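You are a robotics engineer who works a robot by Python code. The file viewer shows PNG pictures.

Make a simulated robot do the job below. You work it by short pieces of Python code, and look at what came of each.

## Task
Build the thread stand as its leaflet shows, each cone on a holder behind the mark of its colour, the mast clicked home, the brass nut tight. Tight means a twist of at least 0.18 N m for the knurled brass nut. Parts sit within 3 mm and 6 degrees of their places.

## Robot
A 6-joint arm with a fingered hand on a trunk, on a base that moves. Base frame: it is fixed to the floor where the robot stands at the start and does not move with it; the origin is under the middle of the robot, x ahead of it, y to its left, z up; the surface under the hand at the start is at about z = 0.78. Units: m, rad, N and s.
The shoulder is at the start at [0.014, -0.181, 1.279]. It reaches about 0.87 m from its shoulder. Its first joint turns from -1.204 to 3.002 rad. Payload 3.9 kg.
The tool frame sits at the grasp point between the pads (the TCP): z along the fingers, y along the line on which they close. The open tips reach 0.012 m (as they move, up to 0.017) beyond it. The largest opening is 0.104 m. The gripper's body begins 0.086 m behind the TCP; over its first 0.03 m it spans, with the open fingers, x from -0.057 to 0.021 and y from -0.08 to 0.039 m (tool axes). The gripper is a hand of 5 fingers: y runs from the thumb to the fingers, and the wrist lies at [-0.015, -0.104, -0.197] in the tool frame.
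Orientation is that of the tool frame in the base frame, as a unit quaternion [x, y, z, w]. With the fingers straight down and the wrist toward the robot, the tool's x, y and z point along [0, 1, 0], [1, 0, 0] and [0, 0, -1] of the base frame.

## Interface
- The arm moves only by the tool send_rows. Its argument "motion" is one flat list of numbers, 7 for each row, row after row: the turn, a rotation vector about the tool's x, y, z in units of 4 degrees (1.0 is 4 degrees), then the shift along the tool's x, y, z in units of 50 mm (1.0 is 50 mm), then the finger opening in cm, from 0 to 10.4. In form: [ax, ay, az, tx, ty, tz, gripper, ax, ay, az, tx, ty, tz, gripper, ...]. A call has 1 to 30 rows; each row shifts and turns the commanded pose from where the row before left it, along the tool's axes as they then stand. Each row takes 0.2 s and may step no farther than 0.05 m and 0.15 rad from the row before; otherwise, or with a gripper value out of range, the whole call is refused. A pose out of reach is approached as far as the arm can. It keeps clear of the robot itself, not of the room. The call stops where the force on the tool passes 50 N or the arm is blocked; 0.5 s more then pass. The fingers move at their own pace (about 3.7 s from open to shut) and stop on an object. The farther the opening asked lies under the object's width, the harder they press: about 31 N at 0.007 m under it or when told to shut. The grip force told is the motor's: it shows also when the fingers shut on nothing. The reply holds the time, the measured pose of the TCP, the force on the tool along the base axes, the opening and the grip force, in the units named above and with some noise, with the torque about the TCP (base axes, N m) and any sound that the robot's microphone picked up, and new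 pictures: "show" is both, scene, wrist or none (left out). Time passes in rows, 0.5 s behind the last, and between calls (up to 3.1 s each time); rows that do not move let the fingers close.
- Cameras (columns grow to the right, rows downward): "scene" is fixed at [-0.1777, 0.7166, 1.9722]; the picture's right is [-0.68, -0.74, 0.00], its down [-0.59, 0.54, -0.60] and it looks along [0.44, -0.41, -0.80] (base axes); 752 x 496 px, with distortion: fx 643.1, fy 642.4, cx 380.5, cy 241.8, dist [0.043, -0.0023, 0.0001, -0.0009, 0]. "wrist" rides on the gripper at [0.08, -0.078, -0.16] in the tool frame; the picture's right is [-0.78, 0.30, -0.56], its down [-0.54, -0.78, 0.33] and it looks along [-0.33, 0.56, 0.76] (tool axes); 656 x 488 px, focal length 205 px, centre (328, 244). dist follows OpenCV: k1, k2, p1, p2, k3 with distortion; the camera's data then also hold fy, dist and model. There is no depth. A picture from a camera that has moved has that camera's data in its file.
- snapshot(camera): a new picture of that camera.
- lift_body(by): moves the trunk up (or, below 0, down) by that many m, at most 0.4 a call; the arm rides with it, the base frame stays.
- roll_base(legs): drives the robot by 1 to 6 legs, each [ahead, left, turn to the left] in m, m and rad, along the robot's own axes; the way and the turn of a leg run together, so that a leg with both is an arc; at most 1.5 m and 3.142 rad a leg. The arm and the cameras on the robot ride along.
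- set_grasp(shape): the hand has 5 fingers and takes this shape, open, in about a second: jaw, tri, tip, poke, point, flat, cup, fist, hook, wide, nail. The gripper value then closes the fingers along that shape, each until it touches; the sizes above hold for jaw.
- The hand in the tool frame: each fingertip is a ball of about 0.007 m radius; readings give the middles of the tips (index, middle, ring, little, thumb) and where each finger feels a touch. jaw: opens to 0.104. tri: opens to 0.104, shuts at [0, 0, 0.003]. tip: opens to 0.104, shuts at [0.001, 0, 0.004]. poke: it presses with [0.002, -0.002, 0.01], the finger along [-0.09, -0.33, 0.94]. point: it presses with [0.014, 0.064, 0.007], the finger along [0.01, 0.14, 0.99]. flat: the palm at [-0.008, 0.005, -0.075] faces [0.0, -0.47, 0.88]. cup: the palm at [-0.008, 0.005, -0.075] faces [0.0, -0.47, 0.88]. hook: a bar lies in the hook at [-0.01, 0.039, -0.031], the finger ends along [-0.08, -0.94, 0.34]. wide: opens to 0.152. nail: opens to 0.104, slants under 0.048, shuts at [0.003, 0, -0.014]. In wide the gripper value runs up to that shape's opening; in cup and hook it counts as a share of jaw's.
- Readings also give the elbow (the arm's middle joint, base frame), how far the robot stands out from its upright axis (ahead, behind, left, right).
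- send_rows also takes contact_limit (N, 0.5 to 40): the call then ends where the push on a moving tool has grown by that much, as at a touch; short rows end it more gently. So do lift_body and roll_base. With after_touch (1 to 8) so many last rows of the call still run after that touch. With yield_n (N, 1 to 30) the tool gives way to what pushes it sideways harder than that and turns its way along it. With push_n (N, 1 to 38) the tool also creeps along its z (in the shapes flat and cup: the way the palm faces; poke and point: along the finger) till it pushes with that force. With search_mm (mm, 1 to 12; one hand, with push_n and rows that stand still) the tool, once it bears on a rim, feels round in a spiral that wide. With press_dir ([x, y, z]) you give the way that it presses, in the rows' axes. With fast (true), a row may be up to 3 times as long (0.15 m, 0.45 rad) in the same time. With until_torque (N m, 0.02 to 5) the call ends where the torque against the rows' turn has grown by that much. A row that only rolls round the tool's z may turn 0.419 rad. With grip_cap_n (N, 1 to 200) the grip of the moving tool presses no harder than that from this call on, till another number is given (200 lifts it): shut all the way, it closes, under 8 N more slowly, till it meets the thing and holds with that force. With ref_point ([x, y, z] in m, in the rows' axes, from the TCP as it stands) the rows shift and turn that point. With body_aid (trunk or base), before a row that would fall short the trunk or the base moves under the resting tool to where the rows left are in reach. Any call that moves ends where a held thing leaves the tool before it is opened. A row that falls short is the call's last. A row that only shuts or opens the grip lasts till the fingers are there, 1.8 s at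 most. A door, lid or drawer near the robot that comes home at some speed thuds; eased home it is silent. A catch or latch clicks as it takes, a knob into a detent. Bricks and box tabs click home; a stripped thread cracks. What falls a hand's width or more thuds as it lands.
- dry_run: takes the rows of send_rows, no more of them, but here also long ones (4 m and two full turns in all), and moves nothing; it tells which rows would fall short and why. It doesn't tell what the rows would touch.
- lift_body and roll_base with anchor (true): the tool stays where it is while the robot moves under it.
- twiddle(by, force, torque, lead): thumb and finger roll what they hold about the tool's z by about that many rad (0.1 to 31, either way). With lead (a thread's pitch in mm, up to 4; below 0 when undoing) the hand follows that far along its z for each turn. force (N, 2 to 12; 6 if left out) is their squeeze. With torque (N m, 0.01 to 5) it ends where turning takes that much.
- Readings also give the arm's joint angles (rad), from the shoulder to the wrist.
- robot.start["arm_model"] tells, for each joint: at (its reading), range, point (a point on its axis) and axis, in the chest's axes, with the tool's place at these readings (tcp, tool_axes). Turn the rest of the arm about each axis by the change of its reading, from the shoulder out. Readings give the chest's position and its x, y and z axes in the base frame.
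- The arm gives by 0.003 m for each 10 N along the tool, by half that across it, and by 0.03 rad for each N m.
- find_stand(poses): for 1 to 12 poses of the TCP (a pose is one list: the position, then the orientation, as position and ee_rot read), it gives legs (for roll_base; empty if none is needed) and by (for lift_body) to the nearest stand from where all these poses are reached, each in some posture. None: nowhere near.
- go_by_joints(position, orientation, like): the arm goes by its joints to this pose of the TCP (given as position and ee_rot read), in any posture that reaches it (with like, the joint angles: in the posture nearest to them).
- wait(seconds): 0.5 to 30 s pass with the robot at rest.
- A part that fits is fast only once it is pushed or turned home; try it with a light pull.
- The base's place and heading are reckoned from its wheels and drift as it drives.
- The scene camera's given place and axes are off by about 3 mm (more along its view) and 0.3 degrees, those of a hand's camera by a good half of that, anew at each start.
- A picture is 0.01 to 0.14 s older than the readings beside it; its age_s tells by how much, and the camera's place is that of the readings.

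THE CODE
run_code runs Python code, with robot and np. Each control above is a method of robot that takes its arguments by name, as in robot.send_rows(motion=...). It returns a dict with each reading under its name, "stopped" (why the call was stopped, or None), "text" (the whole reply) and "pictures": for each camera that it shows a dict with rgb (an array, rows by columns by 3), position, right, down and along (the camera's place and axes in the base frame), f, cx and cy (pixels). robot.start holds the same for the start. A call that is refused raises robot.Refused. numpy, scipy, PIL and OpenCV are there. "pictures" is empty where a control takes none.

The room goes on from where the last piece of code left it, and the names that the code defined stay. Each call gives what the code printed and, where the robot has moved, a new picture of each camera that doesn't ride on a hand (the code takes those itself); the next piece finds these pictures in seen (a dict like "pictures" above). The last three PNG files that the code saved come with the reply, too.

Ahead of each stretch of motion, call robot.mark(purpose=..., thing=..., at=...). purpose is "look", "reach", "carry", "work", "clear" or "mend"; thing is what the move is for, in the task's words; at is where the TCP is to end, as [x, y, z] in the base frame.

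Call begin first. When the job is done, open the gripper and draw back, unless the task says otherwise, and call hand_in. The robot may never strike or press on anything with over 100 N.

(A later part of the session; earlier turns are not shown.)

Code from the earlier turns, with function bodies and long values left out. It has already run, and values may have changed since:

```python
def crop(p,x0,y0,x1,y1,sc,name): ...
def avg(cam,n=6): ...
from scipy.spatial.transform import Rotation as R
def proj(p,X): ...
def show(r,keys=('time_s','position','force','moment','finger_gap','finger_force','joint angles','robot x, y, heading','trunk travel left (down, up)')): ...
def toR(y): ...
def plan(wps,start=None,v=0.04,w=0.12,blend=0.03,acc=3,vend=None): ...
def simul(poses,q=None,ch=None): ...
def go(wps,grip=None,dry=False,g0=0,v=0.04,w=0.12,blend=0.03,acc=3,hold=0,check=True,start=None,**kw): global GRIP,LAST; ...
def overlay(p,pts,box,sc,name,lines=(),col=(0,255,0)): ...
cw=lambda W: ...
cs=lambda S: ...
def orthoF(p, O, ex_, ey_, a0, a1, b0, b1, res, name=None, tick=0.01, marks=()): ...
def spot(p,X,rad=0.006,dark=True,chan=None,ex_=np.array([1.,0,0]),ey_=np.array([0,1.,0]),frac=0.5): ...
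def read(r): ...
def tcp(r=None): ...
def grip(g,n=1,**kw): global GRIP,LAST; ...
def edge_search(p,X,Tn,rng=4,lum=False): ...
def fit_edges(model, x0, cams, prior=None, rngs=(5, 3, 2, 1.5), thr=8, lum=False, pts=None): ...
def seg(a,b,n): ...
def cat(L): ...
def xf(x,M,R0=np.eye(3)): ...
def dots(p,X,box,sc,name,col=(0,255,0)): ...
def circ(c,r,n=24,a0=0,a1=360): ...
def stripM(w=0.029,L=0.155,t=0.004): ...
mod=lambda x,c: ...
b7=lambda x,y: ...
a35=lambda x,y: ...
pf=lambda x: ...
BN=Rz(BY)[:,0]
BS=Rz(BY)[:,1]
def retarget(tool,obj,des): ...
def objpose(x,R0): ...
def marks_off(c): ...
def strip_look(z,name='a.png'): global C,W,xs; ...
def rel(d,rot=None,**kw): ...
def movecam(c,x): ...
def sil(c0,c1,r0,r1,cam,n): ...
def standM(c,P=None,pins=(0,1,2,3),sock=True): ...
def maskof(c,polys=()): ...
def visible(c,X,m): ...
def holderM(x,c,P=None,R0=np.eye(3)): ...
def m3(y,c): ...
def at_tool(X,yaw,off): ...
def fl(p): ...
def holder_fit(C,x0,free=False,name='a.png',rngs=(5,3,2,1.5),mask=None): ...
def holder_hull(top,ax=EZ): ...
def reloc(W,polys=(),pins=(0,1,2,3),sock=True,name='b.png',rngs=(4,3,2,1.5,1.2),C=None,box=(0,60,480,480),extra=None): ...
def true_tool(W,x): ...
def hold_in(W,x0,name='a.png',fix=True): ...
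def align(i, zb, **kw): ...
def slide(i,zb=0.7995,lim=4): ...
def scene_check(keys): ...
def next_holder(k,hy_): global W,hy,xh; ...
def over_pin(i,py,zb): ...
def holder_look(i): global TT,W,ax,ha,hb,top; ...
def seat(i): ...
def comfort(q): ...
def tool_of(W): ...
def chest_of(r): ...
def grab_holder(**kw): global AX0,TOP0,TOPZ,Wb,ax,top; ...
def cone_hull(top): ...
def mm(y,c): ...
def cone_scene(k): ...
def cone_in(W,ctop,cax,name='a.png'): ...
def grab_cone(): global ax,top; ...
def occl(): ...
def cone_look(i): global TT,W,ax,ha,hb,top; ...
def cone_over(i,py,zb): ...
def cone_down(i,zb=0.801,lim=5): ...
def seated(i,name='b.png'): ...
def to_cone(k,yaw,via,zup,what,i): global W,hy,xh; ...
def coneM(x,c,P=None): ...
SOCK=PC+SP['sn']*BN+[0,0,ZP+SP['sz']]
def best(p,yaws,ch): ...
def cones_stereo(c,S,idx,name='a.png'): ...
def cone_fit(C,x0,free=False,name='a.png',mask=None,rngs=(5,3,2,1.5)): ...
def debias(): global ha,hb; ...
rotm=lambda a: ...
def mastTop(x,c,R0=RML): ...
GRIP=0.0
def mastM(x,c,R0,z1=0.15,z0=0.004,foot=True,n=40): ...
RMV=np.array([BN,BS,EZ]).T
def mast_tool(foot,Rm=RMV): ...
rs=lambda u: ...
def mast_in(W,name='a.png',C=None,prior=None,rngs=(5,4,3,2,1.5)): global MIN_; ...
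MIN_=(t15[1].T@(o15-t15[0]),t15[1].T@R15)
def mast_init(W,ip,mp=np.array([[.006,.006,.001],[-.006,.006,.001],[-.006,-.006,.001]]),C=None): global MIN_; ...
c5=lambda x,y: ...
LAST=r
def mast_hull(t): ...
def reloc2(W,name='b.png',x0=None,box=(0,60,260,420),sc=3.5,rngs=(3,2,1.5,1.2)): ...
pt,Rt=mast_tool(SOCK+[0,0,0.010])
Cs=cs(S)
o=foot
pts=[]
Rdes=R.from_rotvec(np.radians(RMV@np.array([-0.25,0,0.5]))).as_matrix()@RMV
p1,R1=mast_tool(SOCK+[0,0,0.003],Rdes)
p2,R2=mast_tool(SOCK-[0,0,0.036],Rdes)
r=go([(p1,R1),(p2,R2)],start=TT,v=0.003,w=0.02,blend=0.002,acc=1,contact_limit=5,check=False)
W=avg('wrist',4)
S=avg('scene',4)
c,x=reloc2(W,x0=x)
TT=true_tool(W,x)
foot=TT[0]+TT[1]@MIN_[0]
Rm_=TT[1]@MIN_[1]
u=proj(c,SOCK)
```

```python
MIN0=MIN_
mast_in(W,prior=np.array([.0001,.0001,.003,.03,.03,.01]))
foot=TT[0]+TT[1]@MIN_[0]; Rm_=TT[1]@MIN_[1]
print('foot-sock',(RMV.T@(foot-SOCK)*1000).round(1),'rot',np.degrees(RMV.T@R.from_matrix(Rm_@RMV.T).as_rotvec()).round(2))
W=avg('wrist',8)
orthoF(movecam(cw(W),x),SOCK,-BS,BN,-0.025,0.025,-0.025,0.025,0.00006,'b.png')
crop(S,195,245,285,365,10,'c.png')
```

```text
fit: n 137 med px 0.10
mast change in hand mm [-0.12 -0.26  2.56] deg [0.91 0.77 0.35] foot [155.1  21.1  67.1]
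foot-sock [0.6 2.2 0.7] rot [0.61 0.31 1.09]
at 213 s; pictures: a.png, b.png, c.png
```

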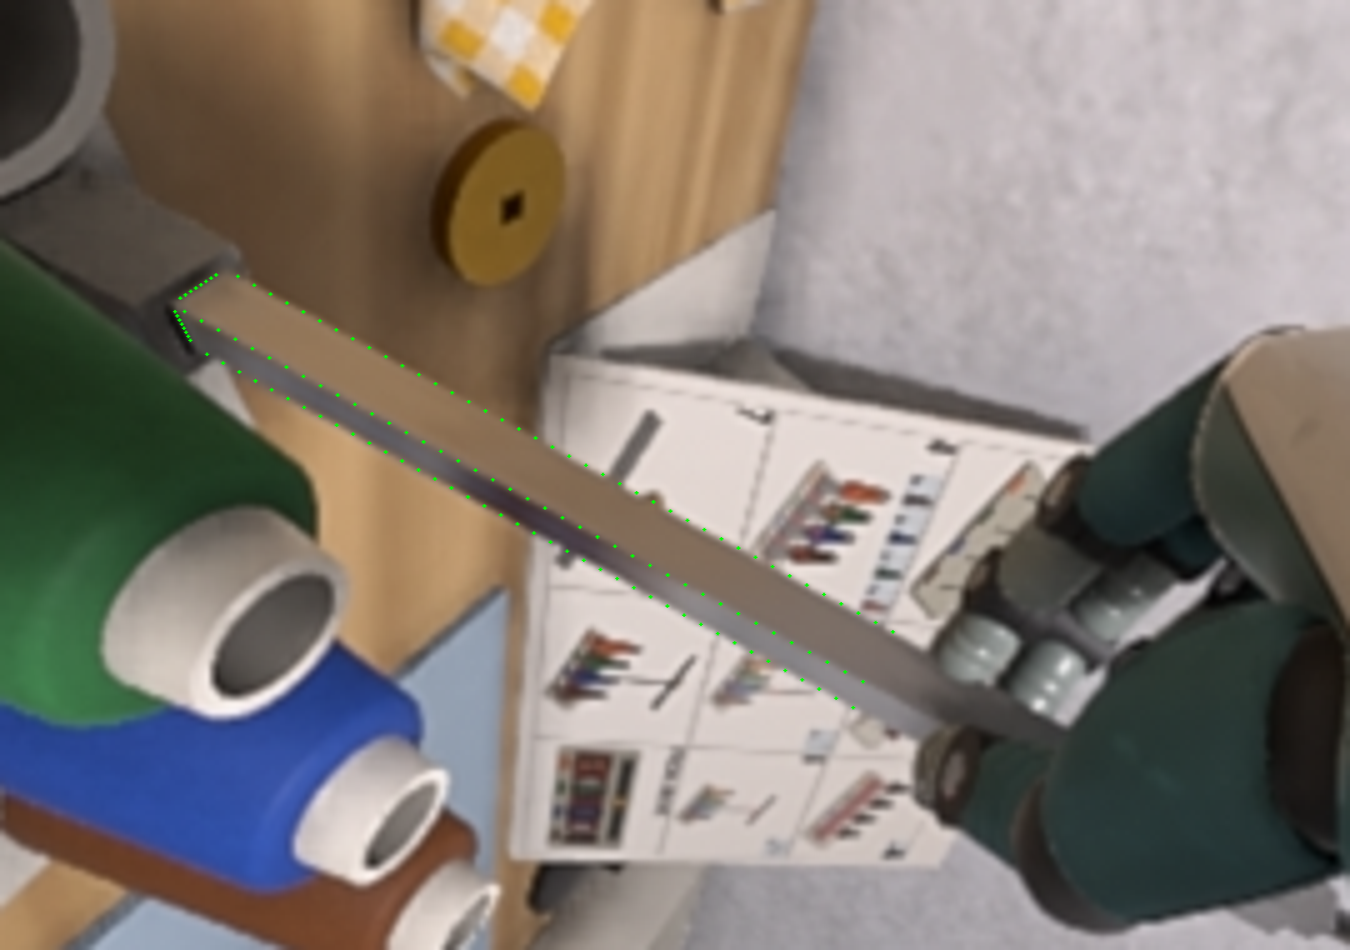

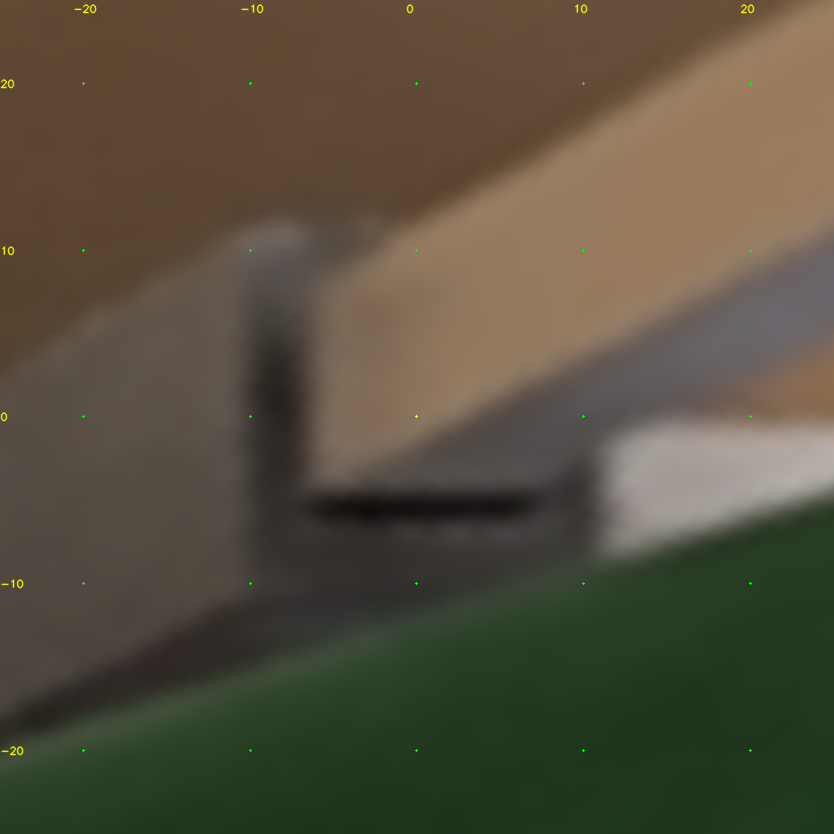

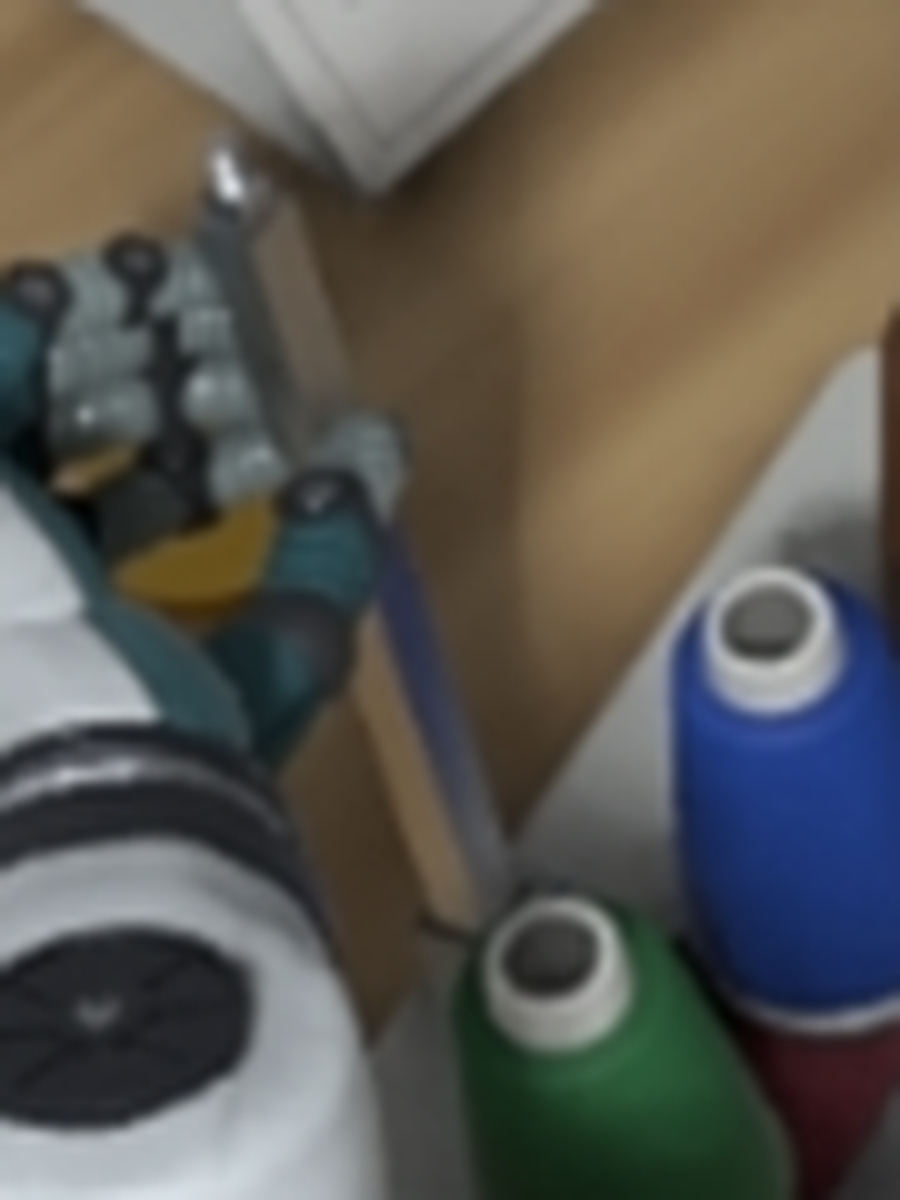

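```python
def nudge(dn,ds,dz,n=2,**kw):
    global LAST
    d=TT[1].T@(RMV@np.array([dn,ds,dz])/1000)/n/0.05
    r=robot.send_rows(motion=[0,0,0,*map(float,d),GRIP]*n,**kw); LAST=r; show(r); return r
def footlook():
    global W,c,x,TT
    W=avg('wrist',8); c,x=reloc2(W,x0=x,name=None); TT=true_tool(W,x)
    foot=TT[0]+TT[1]@MIN_[0]; Rm_=TT[1]@MIN_[1]
    print('foot-sock',(RMV.T@(foot-SOCK)*1000).round(1),'rot',np.degrees(RMV.T@R.from_matrix(Rm_@RMV.T).as_rotvec()).round(2))
    orthoF(c,SOCK,-BS,BN,-0.025,0.025,-0.025,0.025,0.00006,'b.png')
r=nudge(-1.3,-1.0,0.4)
footlook()
```

```text
stopped: None {'time_s': 214.1, 'position': [0.471, 0.489, 1.0036], 'force': [0.3, -0.3, -1.2], 'moment': [0.01, 0.02, 0.01], 'finger_gap': 0.0043, 'finger_force': 31.4, 'joint angles': [0.487, -0.14, 0.0, 1.136, -1.281, -1.382, -0.016], 'robot x, y, heading': [-0.1235, 0.3416, 0.82], 'trunk travel left (down, up)': [-0.442, 0.015]}
  extra: {'touch': [[0.006, 0.007, 0.0034], [-0.0096, 0.0042, 0.0023], [-0.0266, 0.0019, -0.0003], [-0.042, 0.0004, -0.0117], [-0.0021, -0.0064, 0.0031]], "joints allow a turn about the tool's z of": [1.222, -1.745]}
reloc mm/mrad [ 3.2 -0.6 -0.9 -4.3 -2.  -3.3] pts [[0.1, 0.6], [-0.6, 0.2], [-0.4, 0.1], [-0.3, -0.1], [-0.1, -0.3]]
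foot-sock [-3.5  2.3  2.7] rot [0.8  0.85 1.14]
at 214 s; pictures: scene, b.png
```

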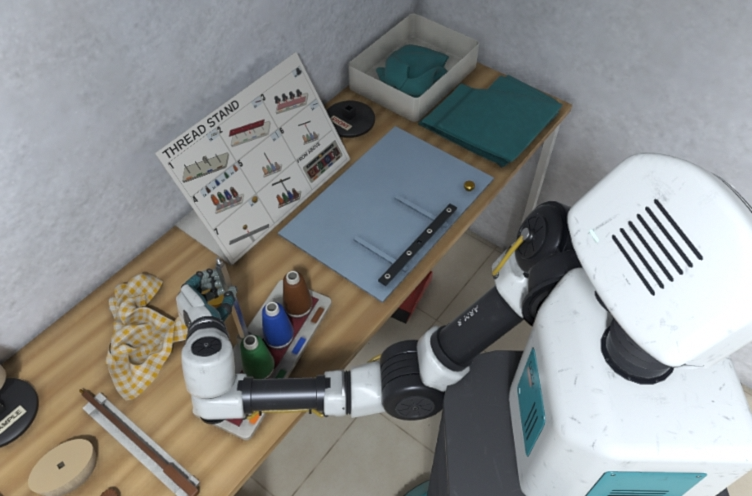

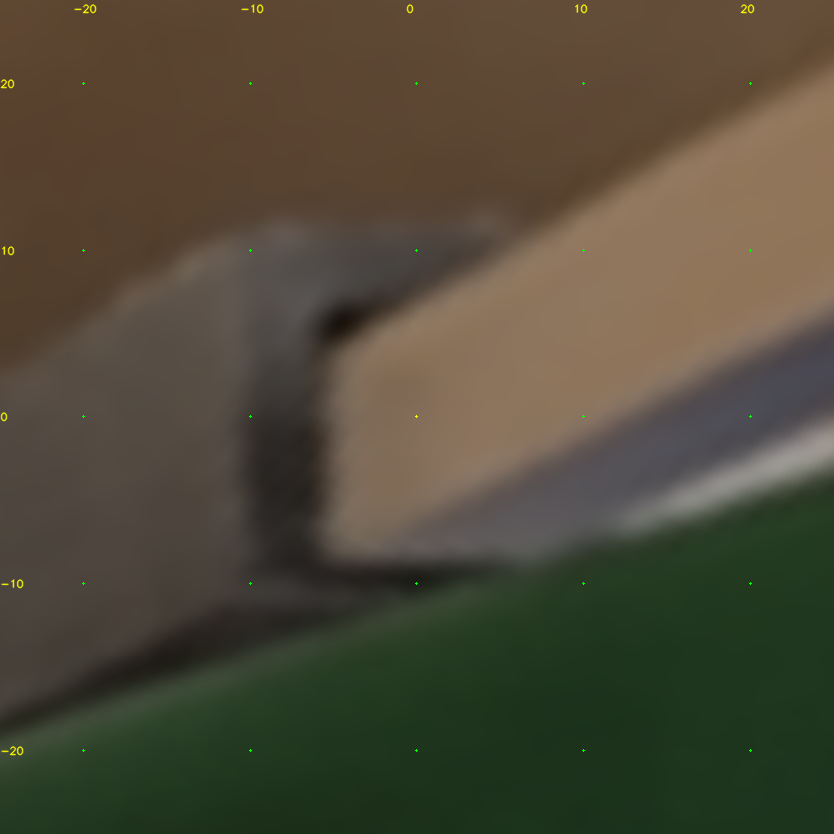

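```python
r=nudge(3.0,-0.6,0.0,n=4)
MIN_=MIN0; mast_in(avg('wrist',4))
footlook()
```

```text
stopped: None {'time_s': 215.4, 'position': [0.475, 0.4885, 1.0029], 'force': [-0.6, -0.3, -0.8], 'moment': [-0.03, 0.02, -0.03], 'finger_gap': 0.0043, 'finger_force': 30.9, 'joint angles': [0.496, -0.134, 0.0, 1.124, -1.278, -1.381, -0.01], 'robot x, y, heading': [-0.1235, 0.3416, 0.82], 'trunk travel left (down, up)': [-0.442, 0.015]}
  extra: {'touch': [[0.0055, 0.007, 0.0037], [-0.0097, 0.0049, 0.0032], [-0.0261, 0.0016, 0.0004], [-0.0421, 0.001, -0.0122], [-0.0023, -0.0066, 0.0024]], "joints allow a turn about the tool's z of": [1.047, -1.745]}
fit: n 137 med px 0.10
mast change in hand mm [-0.15 -0.25  0.02] deg [0.27 0.7  0.46] foot [156.8  21.5  69.8]
reloc mm/mrad [ 2.2 -0.1 -0.1 -2.4  0.2 -3.7] pts [[0.2, 0.6], [-0.7, 0.3], [-0.6, 0.2], [-0.2, -0.4], [-0.1, -0.6]]
foot-sock [-0.2 -0.3 -0.5] rot [0.15 0.8  1.22]
at 215 s; pictures: scene, a.png, b.png
```

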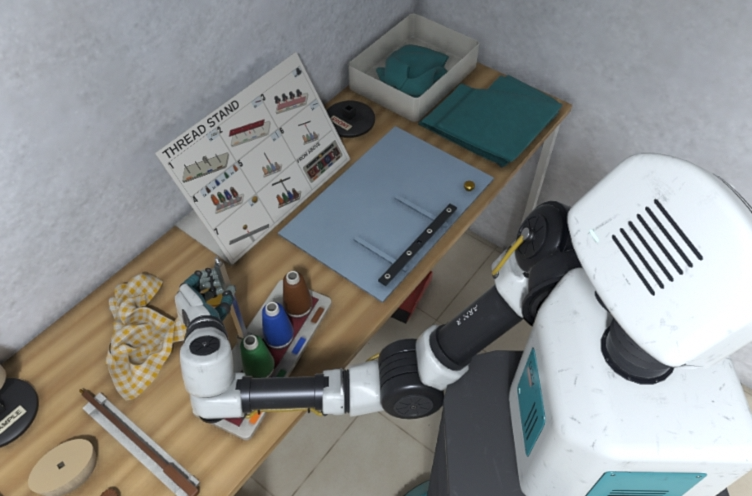

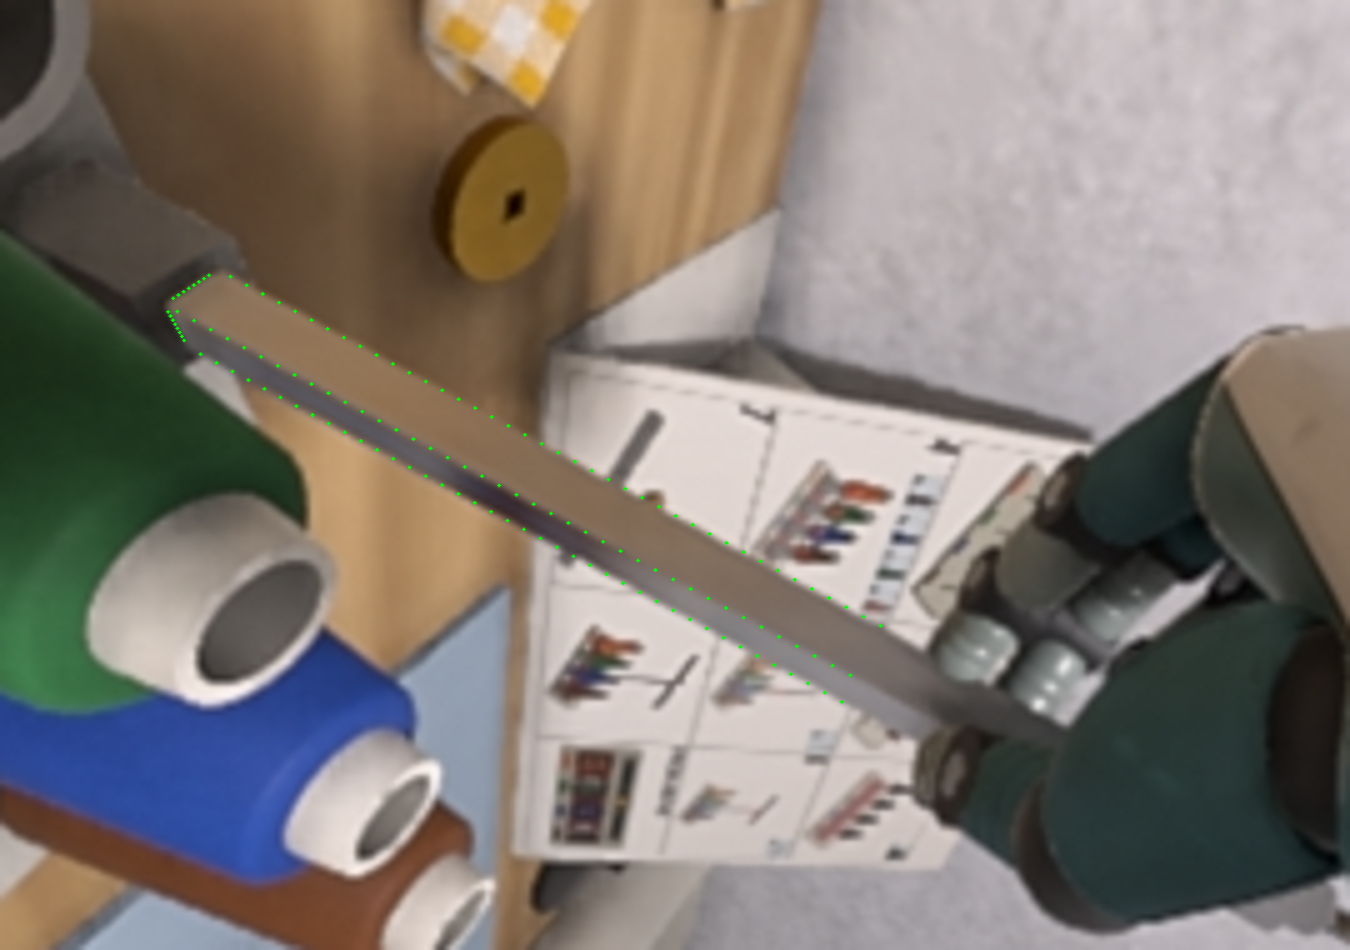

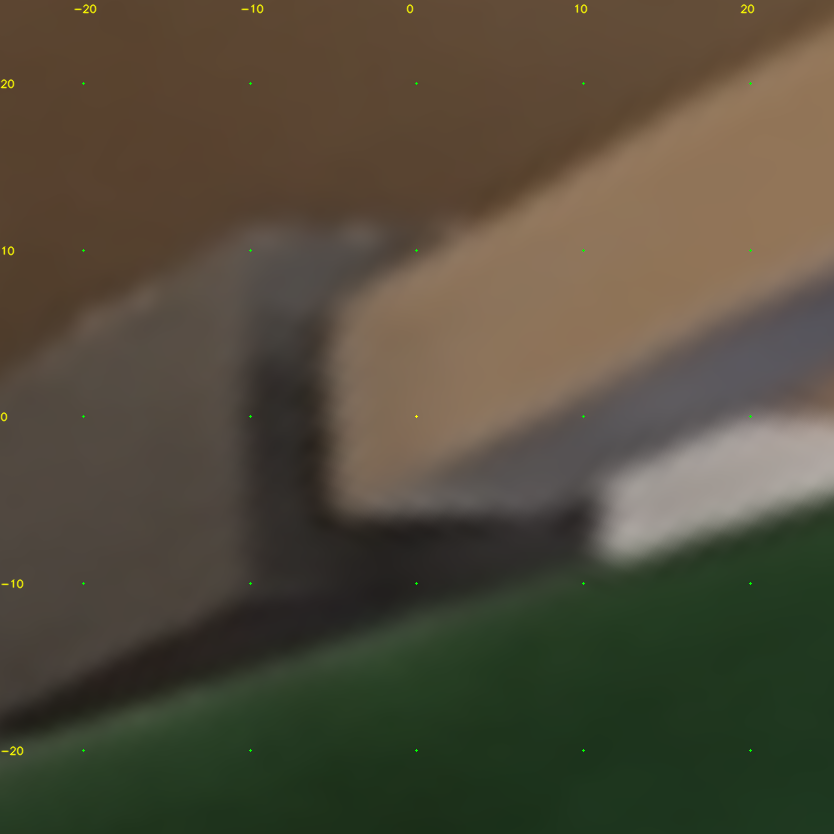

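```python
r=nudge(0,0,-10,n=12,contact_limit=5)
mast_in(avg('wrist',4))
footlook()
```

```text
stopped: stopped in row 6: the force on the tool changed by as much as was asked; the commanded pose now lies on the row's line, as far along as the tool got {'time_s': 217.0, 'position': [0.4753, 0.4883, 1.003], 'force': [1.7, -0.3, 2.0], 'moment': [-0.05, -0.01, 0.02], 'finger_gap': 0.0041, 'finger_force': 30.5, 'joint angles': [0.496, -0.134, 0.0, 1.121, -1.278, -1.381, -0.009], 'robot x, y, heading': [-0.1235, 0.3416, 0.82], 'trunk travel left (down, up)': [-0.442, 0.015]}
  extra: {'touch': [[0.0087, 0.0057, 0.0041], [-0.0088, 0.0046, 0.0032], [-0.0268, 0.0024, -0.0001], [-0.0419, -0.0002, -0.0124], [-0.0019, -0.007, 0.0035]], "joints allow a turn about the tool's z of": [1.047, -1.745], 'stopped in row 6': "the force on the tool changed by as much as was asked; the commanded pose now lies on the row's line, as far along as the tool got"}
fit: n 139 med px 0.11
mast change in hand mm [-0.92  0.36 -0.  ] deg [0.46 1.16 2.6 ] foot [157.9  17.3  68.3]
reloc mm/mrad [ 1.8 -0.  -0.  -2.3 -1.3 -3.5] pts [[0.1, 0.6], [-0.6, 0.2], [-0.7, -0.1], [-0.5, -0.0], [-0.0, -0.6]]
foot-sock [-4.2  0.9 -0.1] rot [0.49 1.85 3.83]
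at 217 s; pictures: scene, a.png, b.png
```

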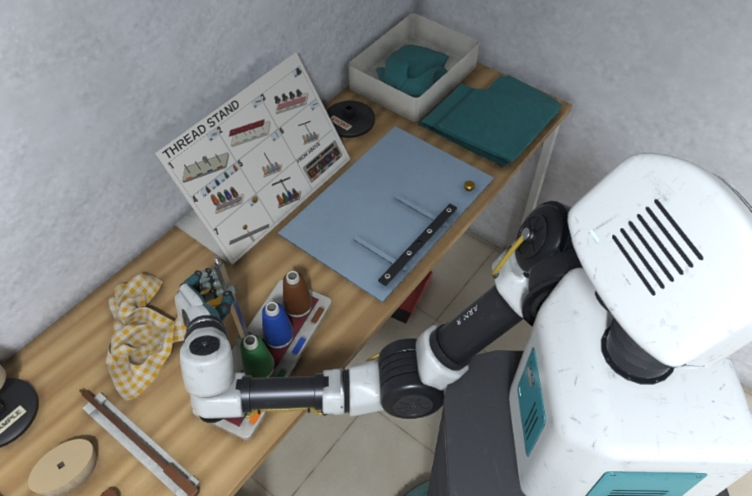

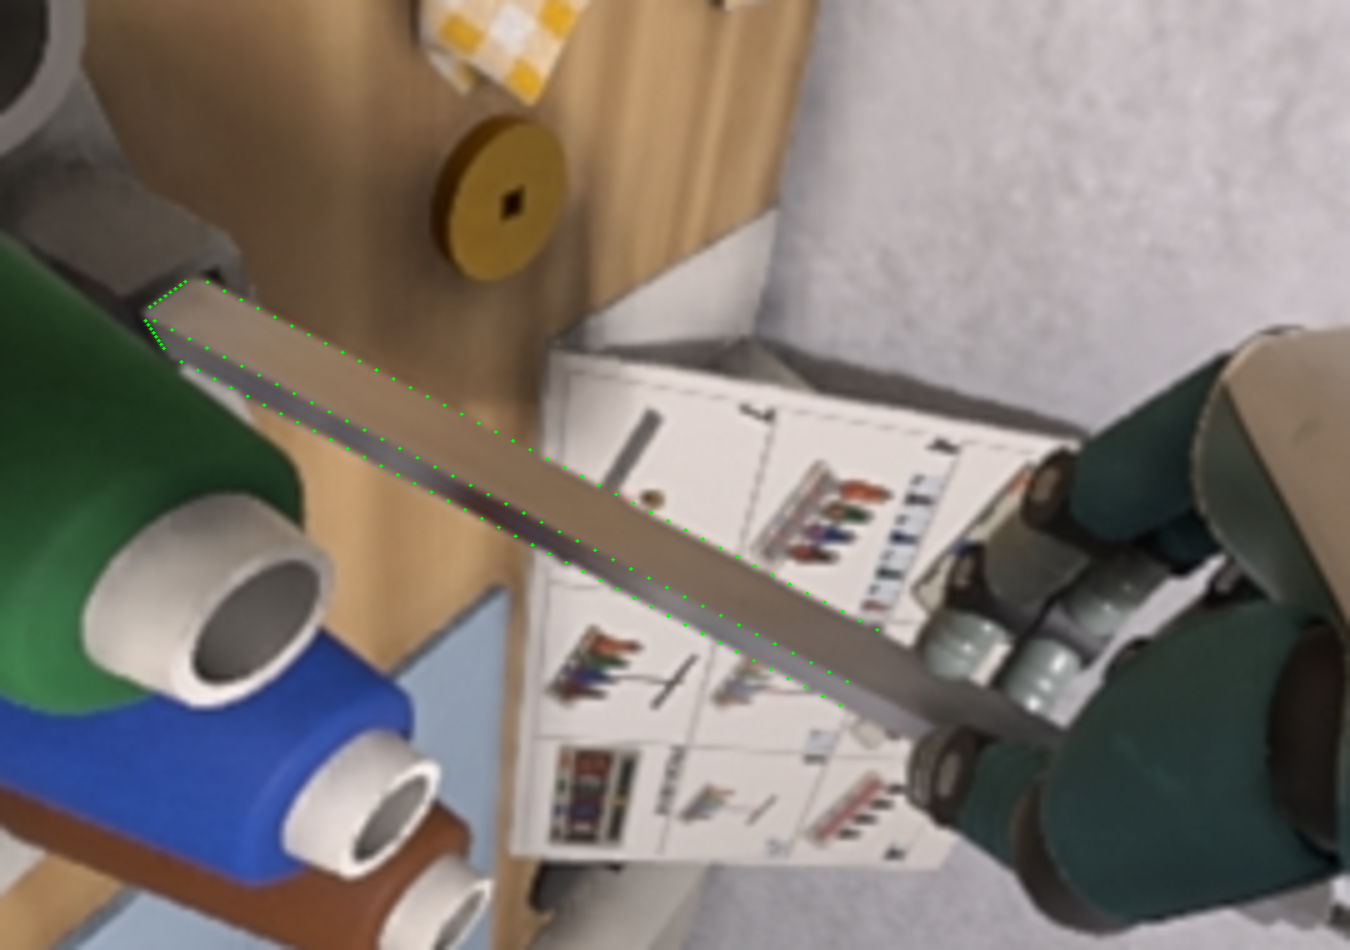

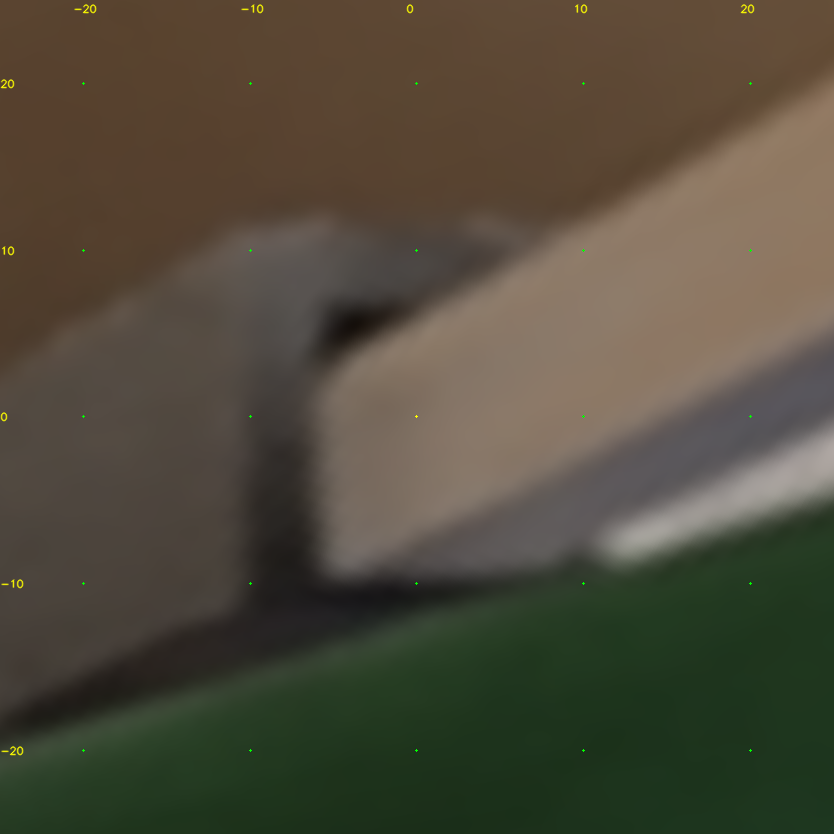

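```python
print(LAST['fingertips'])
W1=avg('wrist',8); crop(W1,290,200,410,320,8,'a.png')
orthoF(movecam(cw(W1),x),SOCK,-BS,BN,-0.025,0.025,-0.025,0.025,0.00006,'b.png')
S=avg('scene',6); crop(S,175,245,265,345,10,'c.png')
```

```text
[[0.0076, 0.0097, 0.0039], [-0.0105, 0.0095, 0.0023], [-0.0279, 0.0071, -0.0003], [-0.0414, 0.005, -0.012], [0.0001, -0.0105, 0.0026]]
at 217 s; pictures: a.png, b.png, c.png
```

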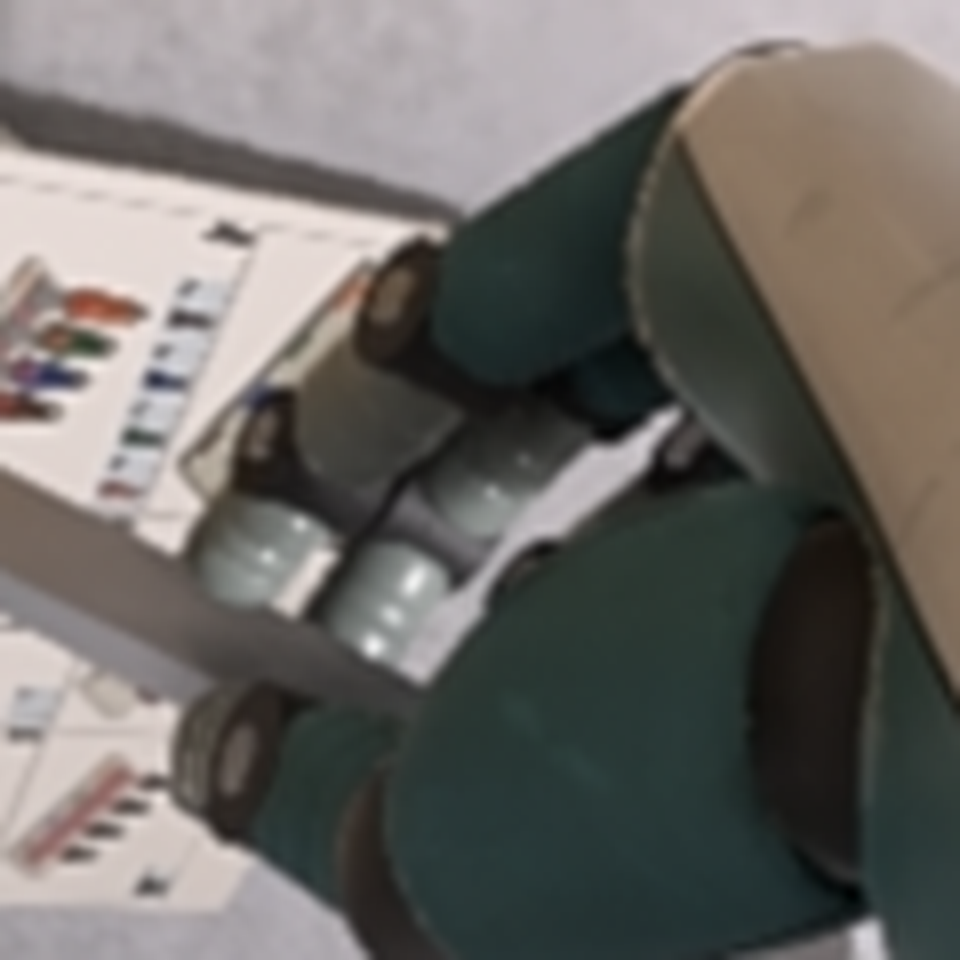

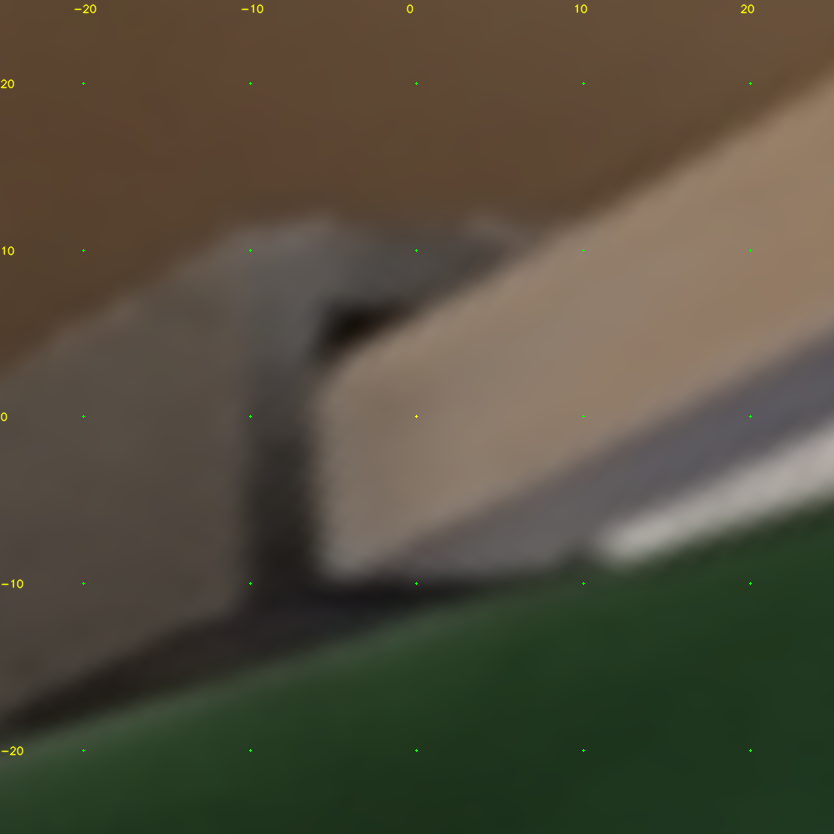

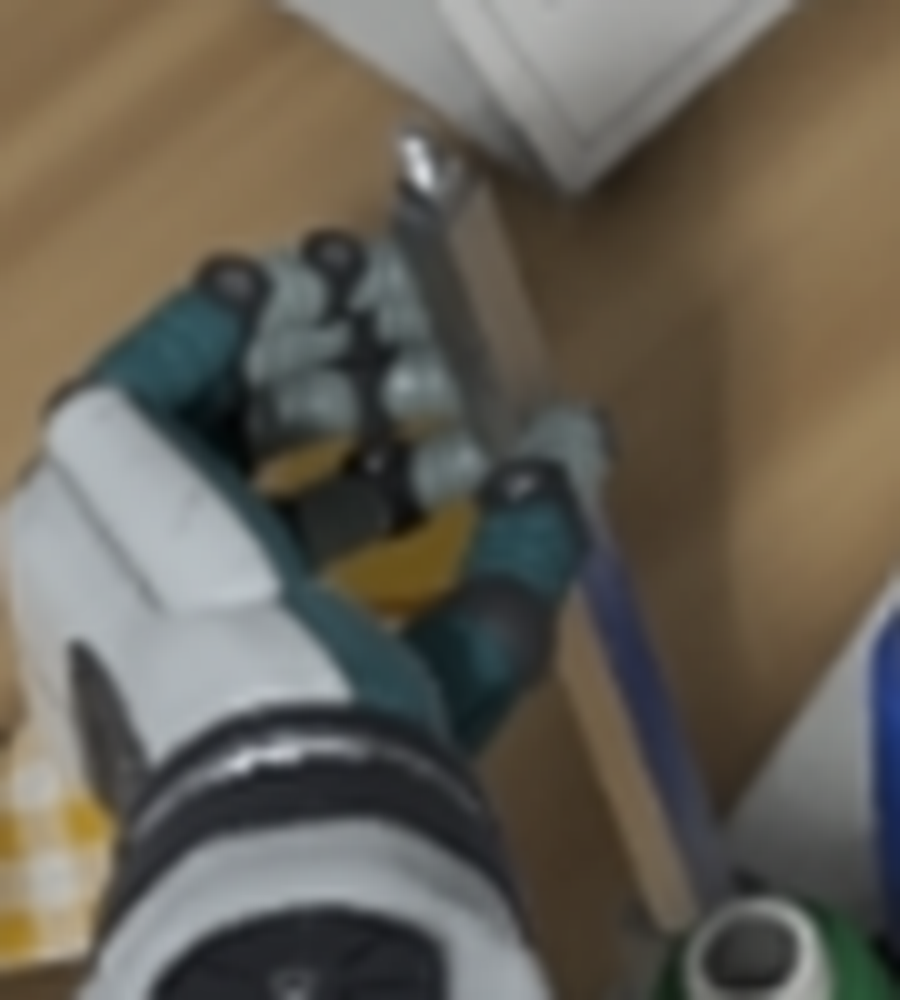

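```python
robot.mark(purpose='work',thing='mast',at=[float(v) for v in mast_tool(SOCK-[0,0,0.034])[0]])
Rdes=R.from_rotvec(np.radians(RMV@np.array([0,0,0.3]))).as_matrix()@RMV
p1,R1=mast_tool(SOCK+RMV@np.array([0,0.0005,0.002]),Rdes)
r=go([(p1,R1)],start=TT,v=0.002,w=0.015,acc=1,check=False,hold=1)
print(r['fingertips'])
mast_in(avg('wrist',4))
footlook()
```

```text
stopped: None {'time_s': 218.5, 'position': [0.4727, 0.4884, 1.0055], 'force': [0.2, 0.6, -0.7], 'moment': [0.0, 0.0, 0.03], 'finger_gap': 0.004, 'finger_force': 30.4, 'joint angles': [0.527, -0.134, 0.0, 1.061, -1.311, -1.428, 0.068], 'robot x, y, heading': [-0.1235, 0.3416, 0.82], 'trunk travel left (down, up)': [-0.442, 0.015]}
  extra: {'touch': [[0.0085, 0.0058, 0.0042], [-0.0116, 0.0037, 0.0032], [-0.0271, 0.0015, 0.0004], [-0.0406, 0.0001, -0.0115], [-0.0003, -0.0071, 0.0032]], "joints allow a turn about the tool's z of": [1.047, -1.745]}
  off target mm [-2.3  2.3  0.5] deg [ 0.29  0.32 -0.07]
[[0.0076, 0.0097, 0.0039], [-0.0109, 0.009, 0.0044], [-0.0267, 0.0067, -0.0001], [-0.0411, 0.0049, -0.0117], [0.0001, -0.0105, 0.0026]]
fit: n 136 med px 0.10
mast change in hand mm [0.06 0.01 0.01] deg [ 0.22 -0.51 -0.18] foot [158.   18.9  67.6]
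reloc mm/mrad [ 2.7 -2.5 -1.7 -3.1  1.3 -4.2] pts [[0.6, 0.5], [-0.4, 0.2], [-0.4, 0.4], [-0.3, -0.0], [0.0, -0.4]]
foot-sock [0.1 1.3 1. ] rot [ 0.48 -0.19 -0.19]
at 219 s; pictures: scene, a.png, b.png
```

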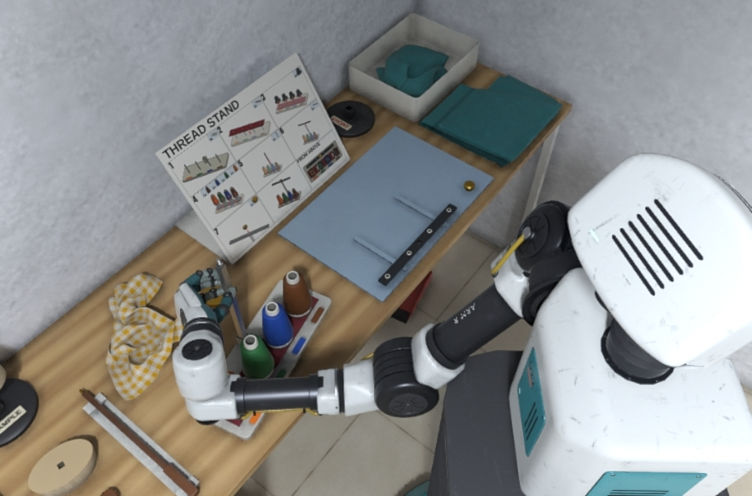

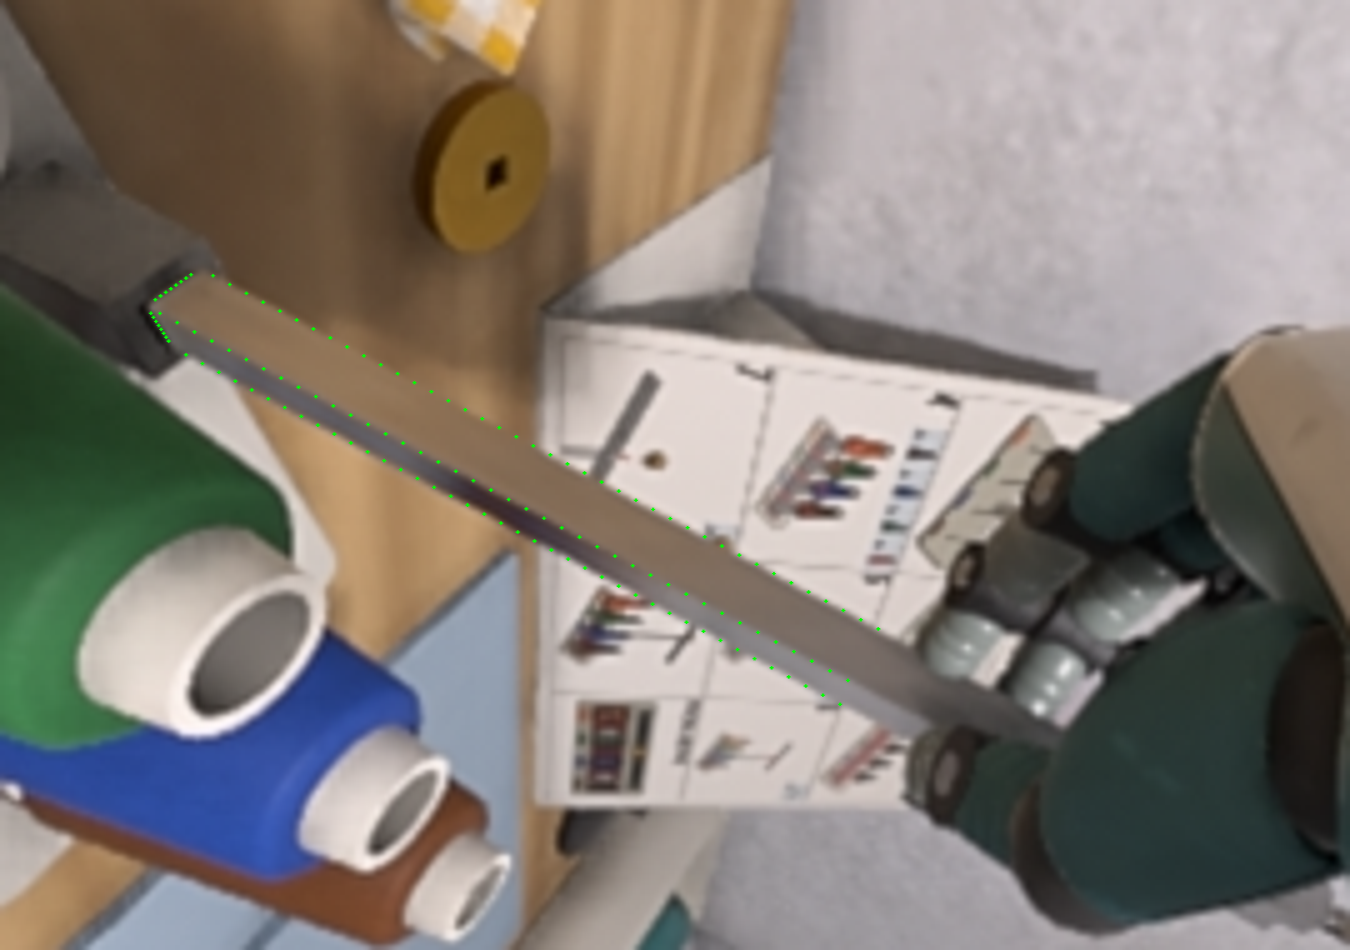

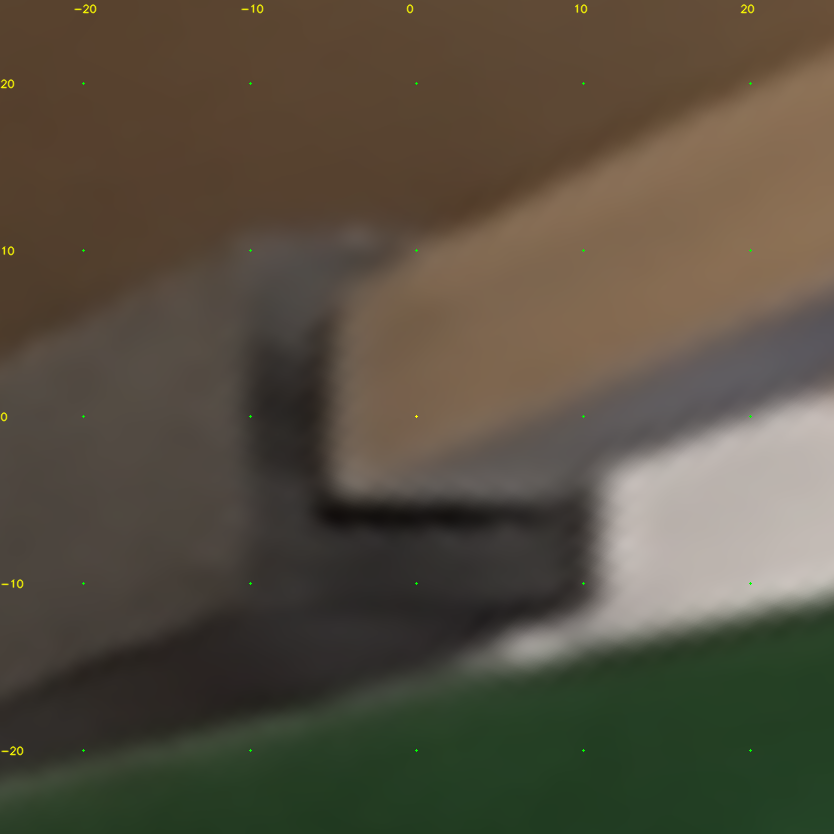

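```python
pd=[float(v) for v in TT[1].T@np.array([0,0,-1.0])]
r=robot.send_rows(motion=[0,0,0,0,0,0,GRIP]*3,push_n=5,search_mm=3,press_dir=pd); LAST=r; print(r['text'])
mast_in(avg('wrist',4)) if r['position'][2]>1.0 else None
footlook()
```

```text
time_s: 235.6
position: [0.4742, 0.4886, 1.0024]
ee_rot: [0.433, 0.704, -0.349, 0.442]
force: [-0.7, -0.8, 3.2]
mean force: [0.02, 0.05, 2.08]
moment: [0.0, 0.01, -0.02]
finger_gap: 0.0036
finger_force: 31.1
shape: jaw
fingertips: [[0.0054, 0.0099, 0.004], [-0.0109, 0.009, 0.0044], [-0.0275, 0.0077, 0.001], [-0.0425, 0.0066, -0.0113], [-0.0001, -0.0115, 0.0035]]
touch: [[0.0061, 0.007, 0.0041], [-0.011, 0.0037, 0.0032], [-0.0268, 0.002, -0.0003], [-0.0421, -0.0003, -0.0139], [-0.0013, -0.0076, 0.003]]
joint angles: [0.531, -0.129, 0.0, 1.044, -1.312, -1.422, 0.082]
elbow: [0.1123, 0.3923, 1.0706]
joints allow a turn about the tool's z of: [1.047, -1.571]
the tool went since the first touch: [0.0017, -0.0008, -0.001]
trunk travel left (down, up): [-0.442, 0.015]
robot x, y, heading: [-0.1235, 0.3416, 0.82]
stands out: [0.593, 0.308, 0.292, 0.364]
chest position: [-0.1446, 0.3196, 1.3392]
chest axes: [[0.682, 0.7314, -0.002], [-0.7314, 0.682, 0.0014], [0.0024, 0.0005, 1.0]]
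fit: n 134 med px 0.11
mast change in hand mm [0.15 0.01 0.01] deg [-0.7  -0.53 -1.89] foot [157.   20.5  69.5]
reloc mm/mrad [ 2.  -3.2 -2.1 -3.8 -1.9 -2.3] pts [[0.0, -0.8], [-0.8, 0.7], [-0.7, 0.7], [-0.3, 0.1], [-0.2, -0.1]]
foot-sock [ 3.6 -5.5 -1.9] rot [-0.52 -1.16 -2.14]
at 236 s; pictures: scene, a.png, b.png
```

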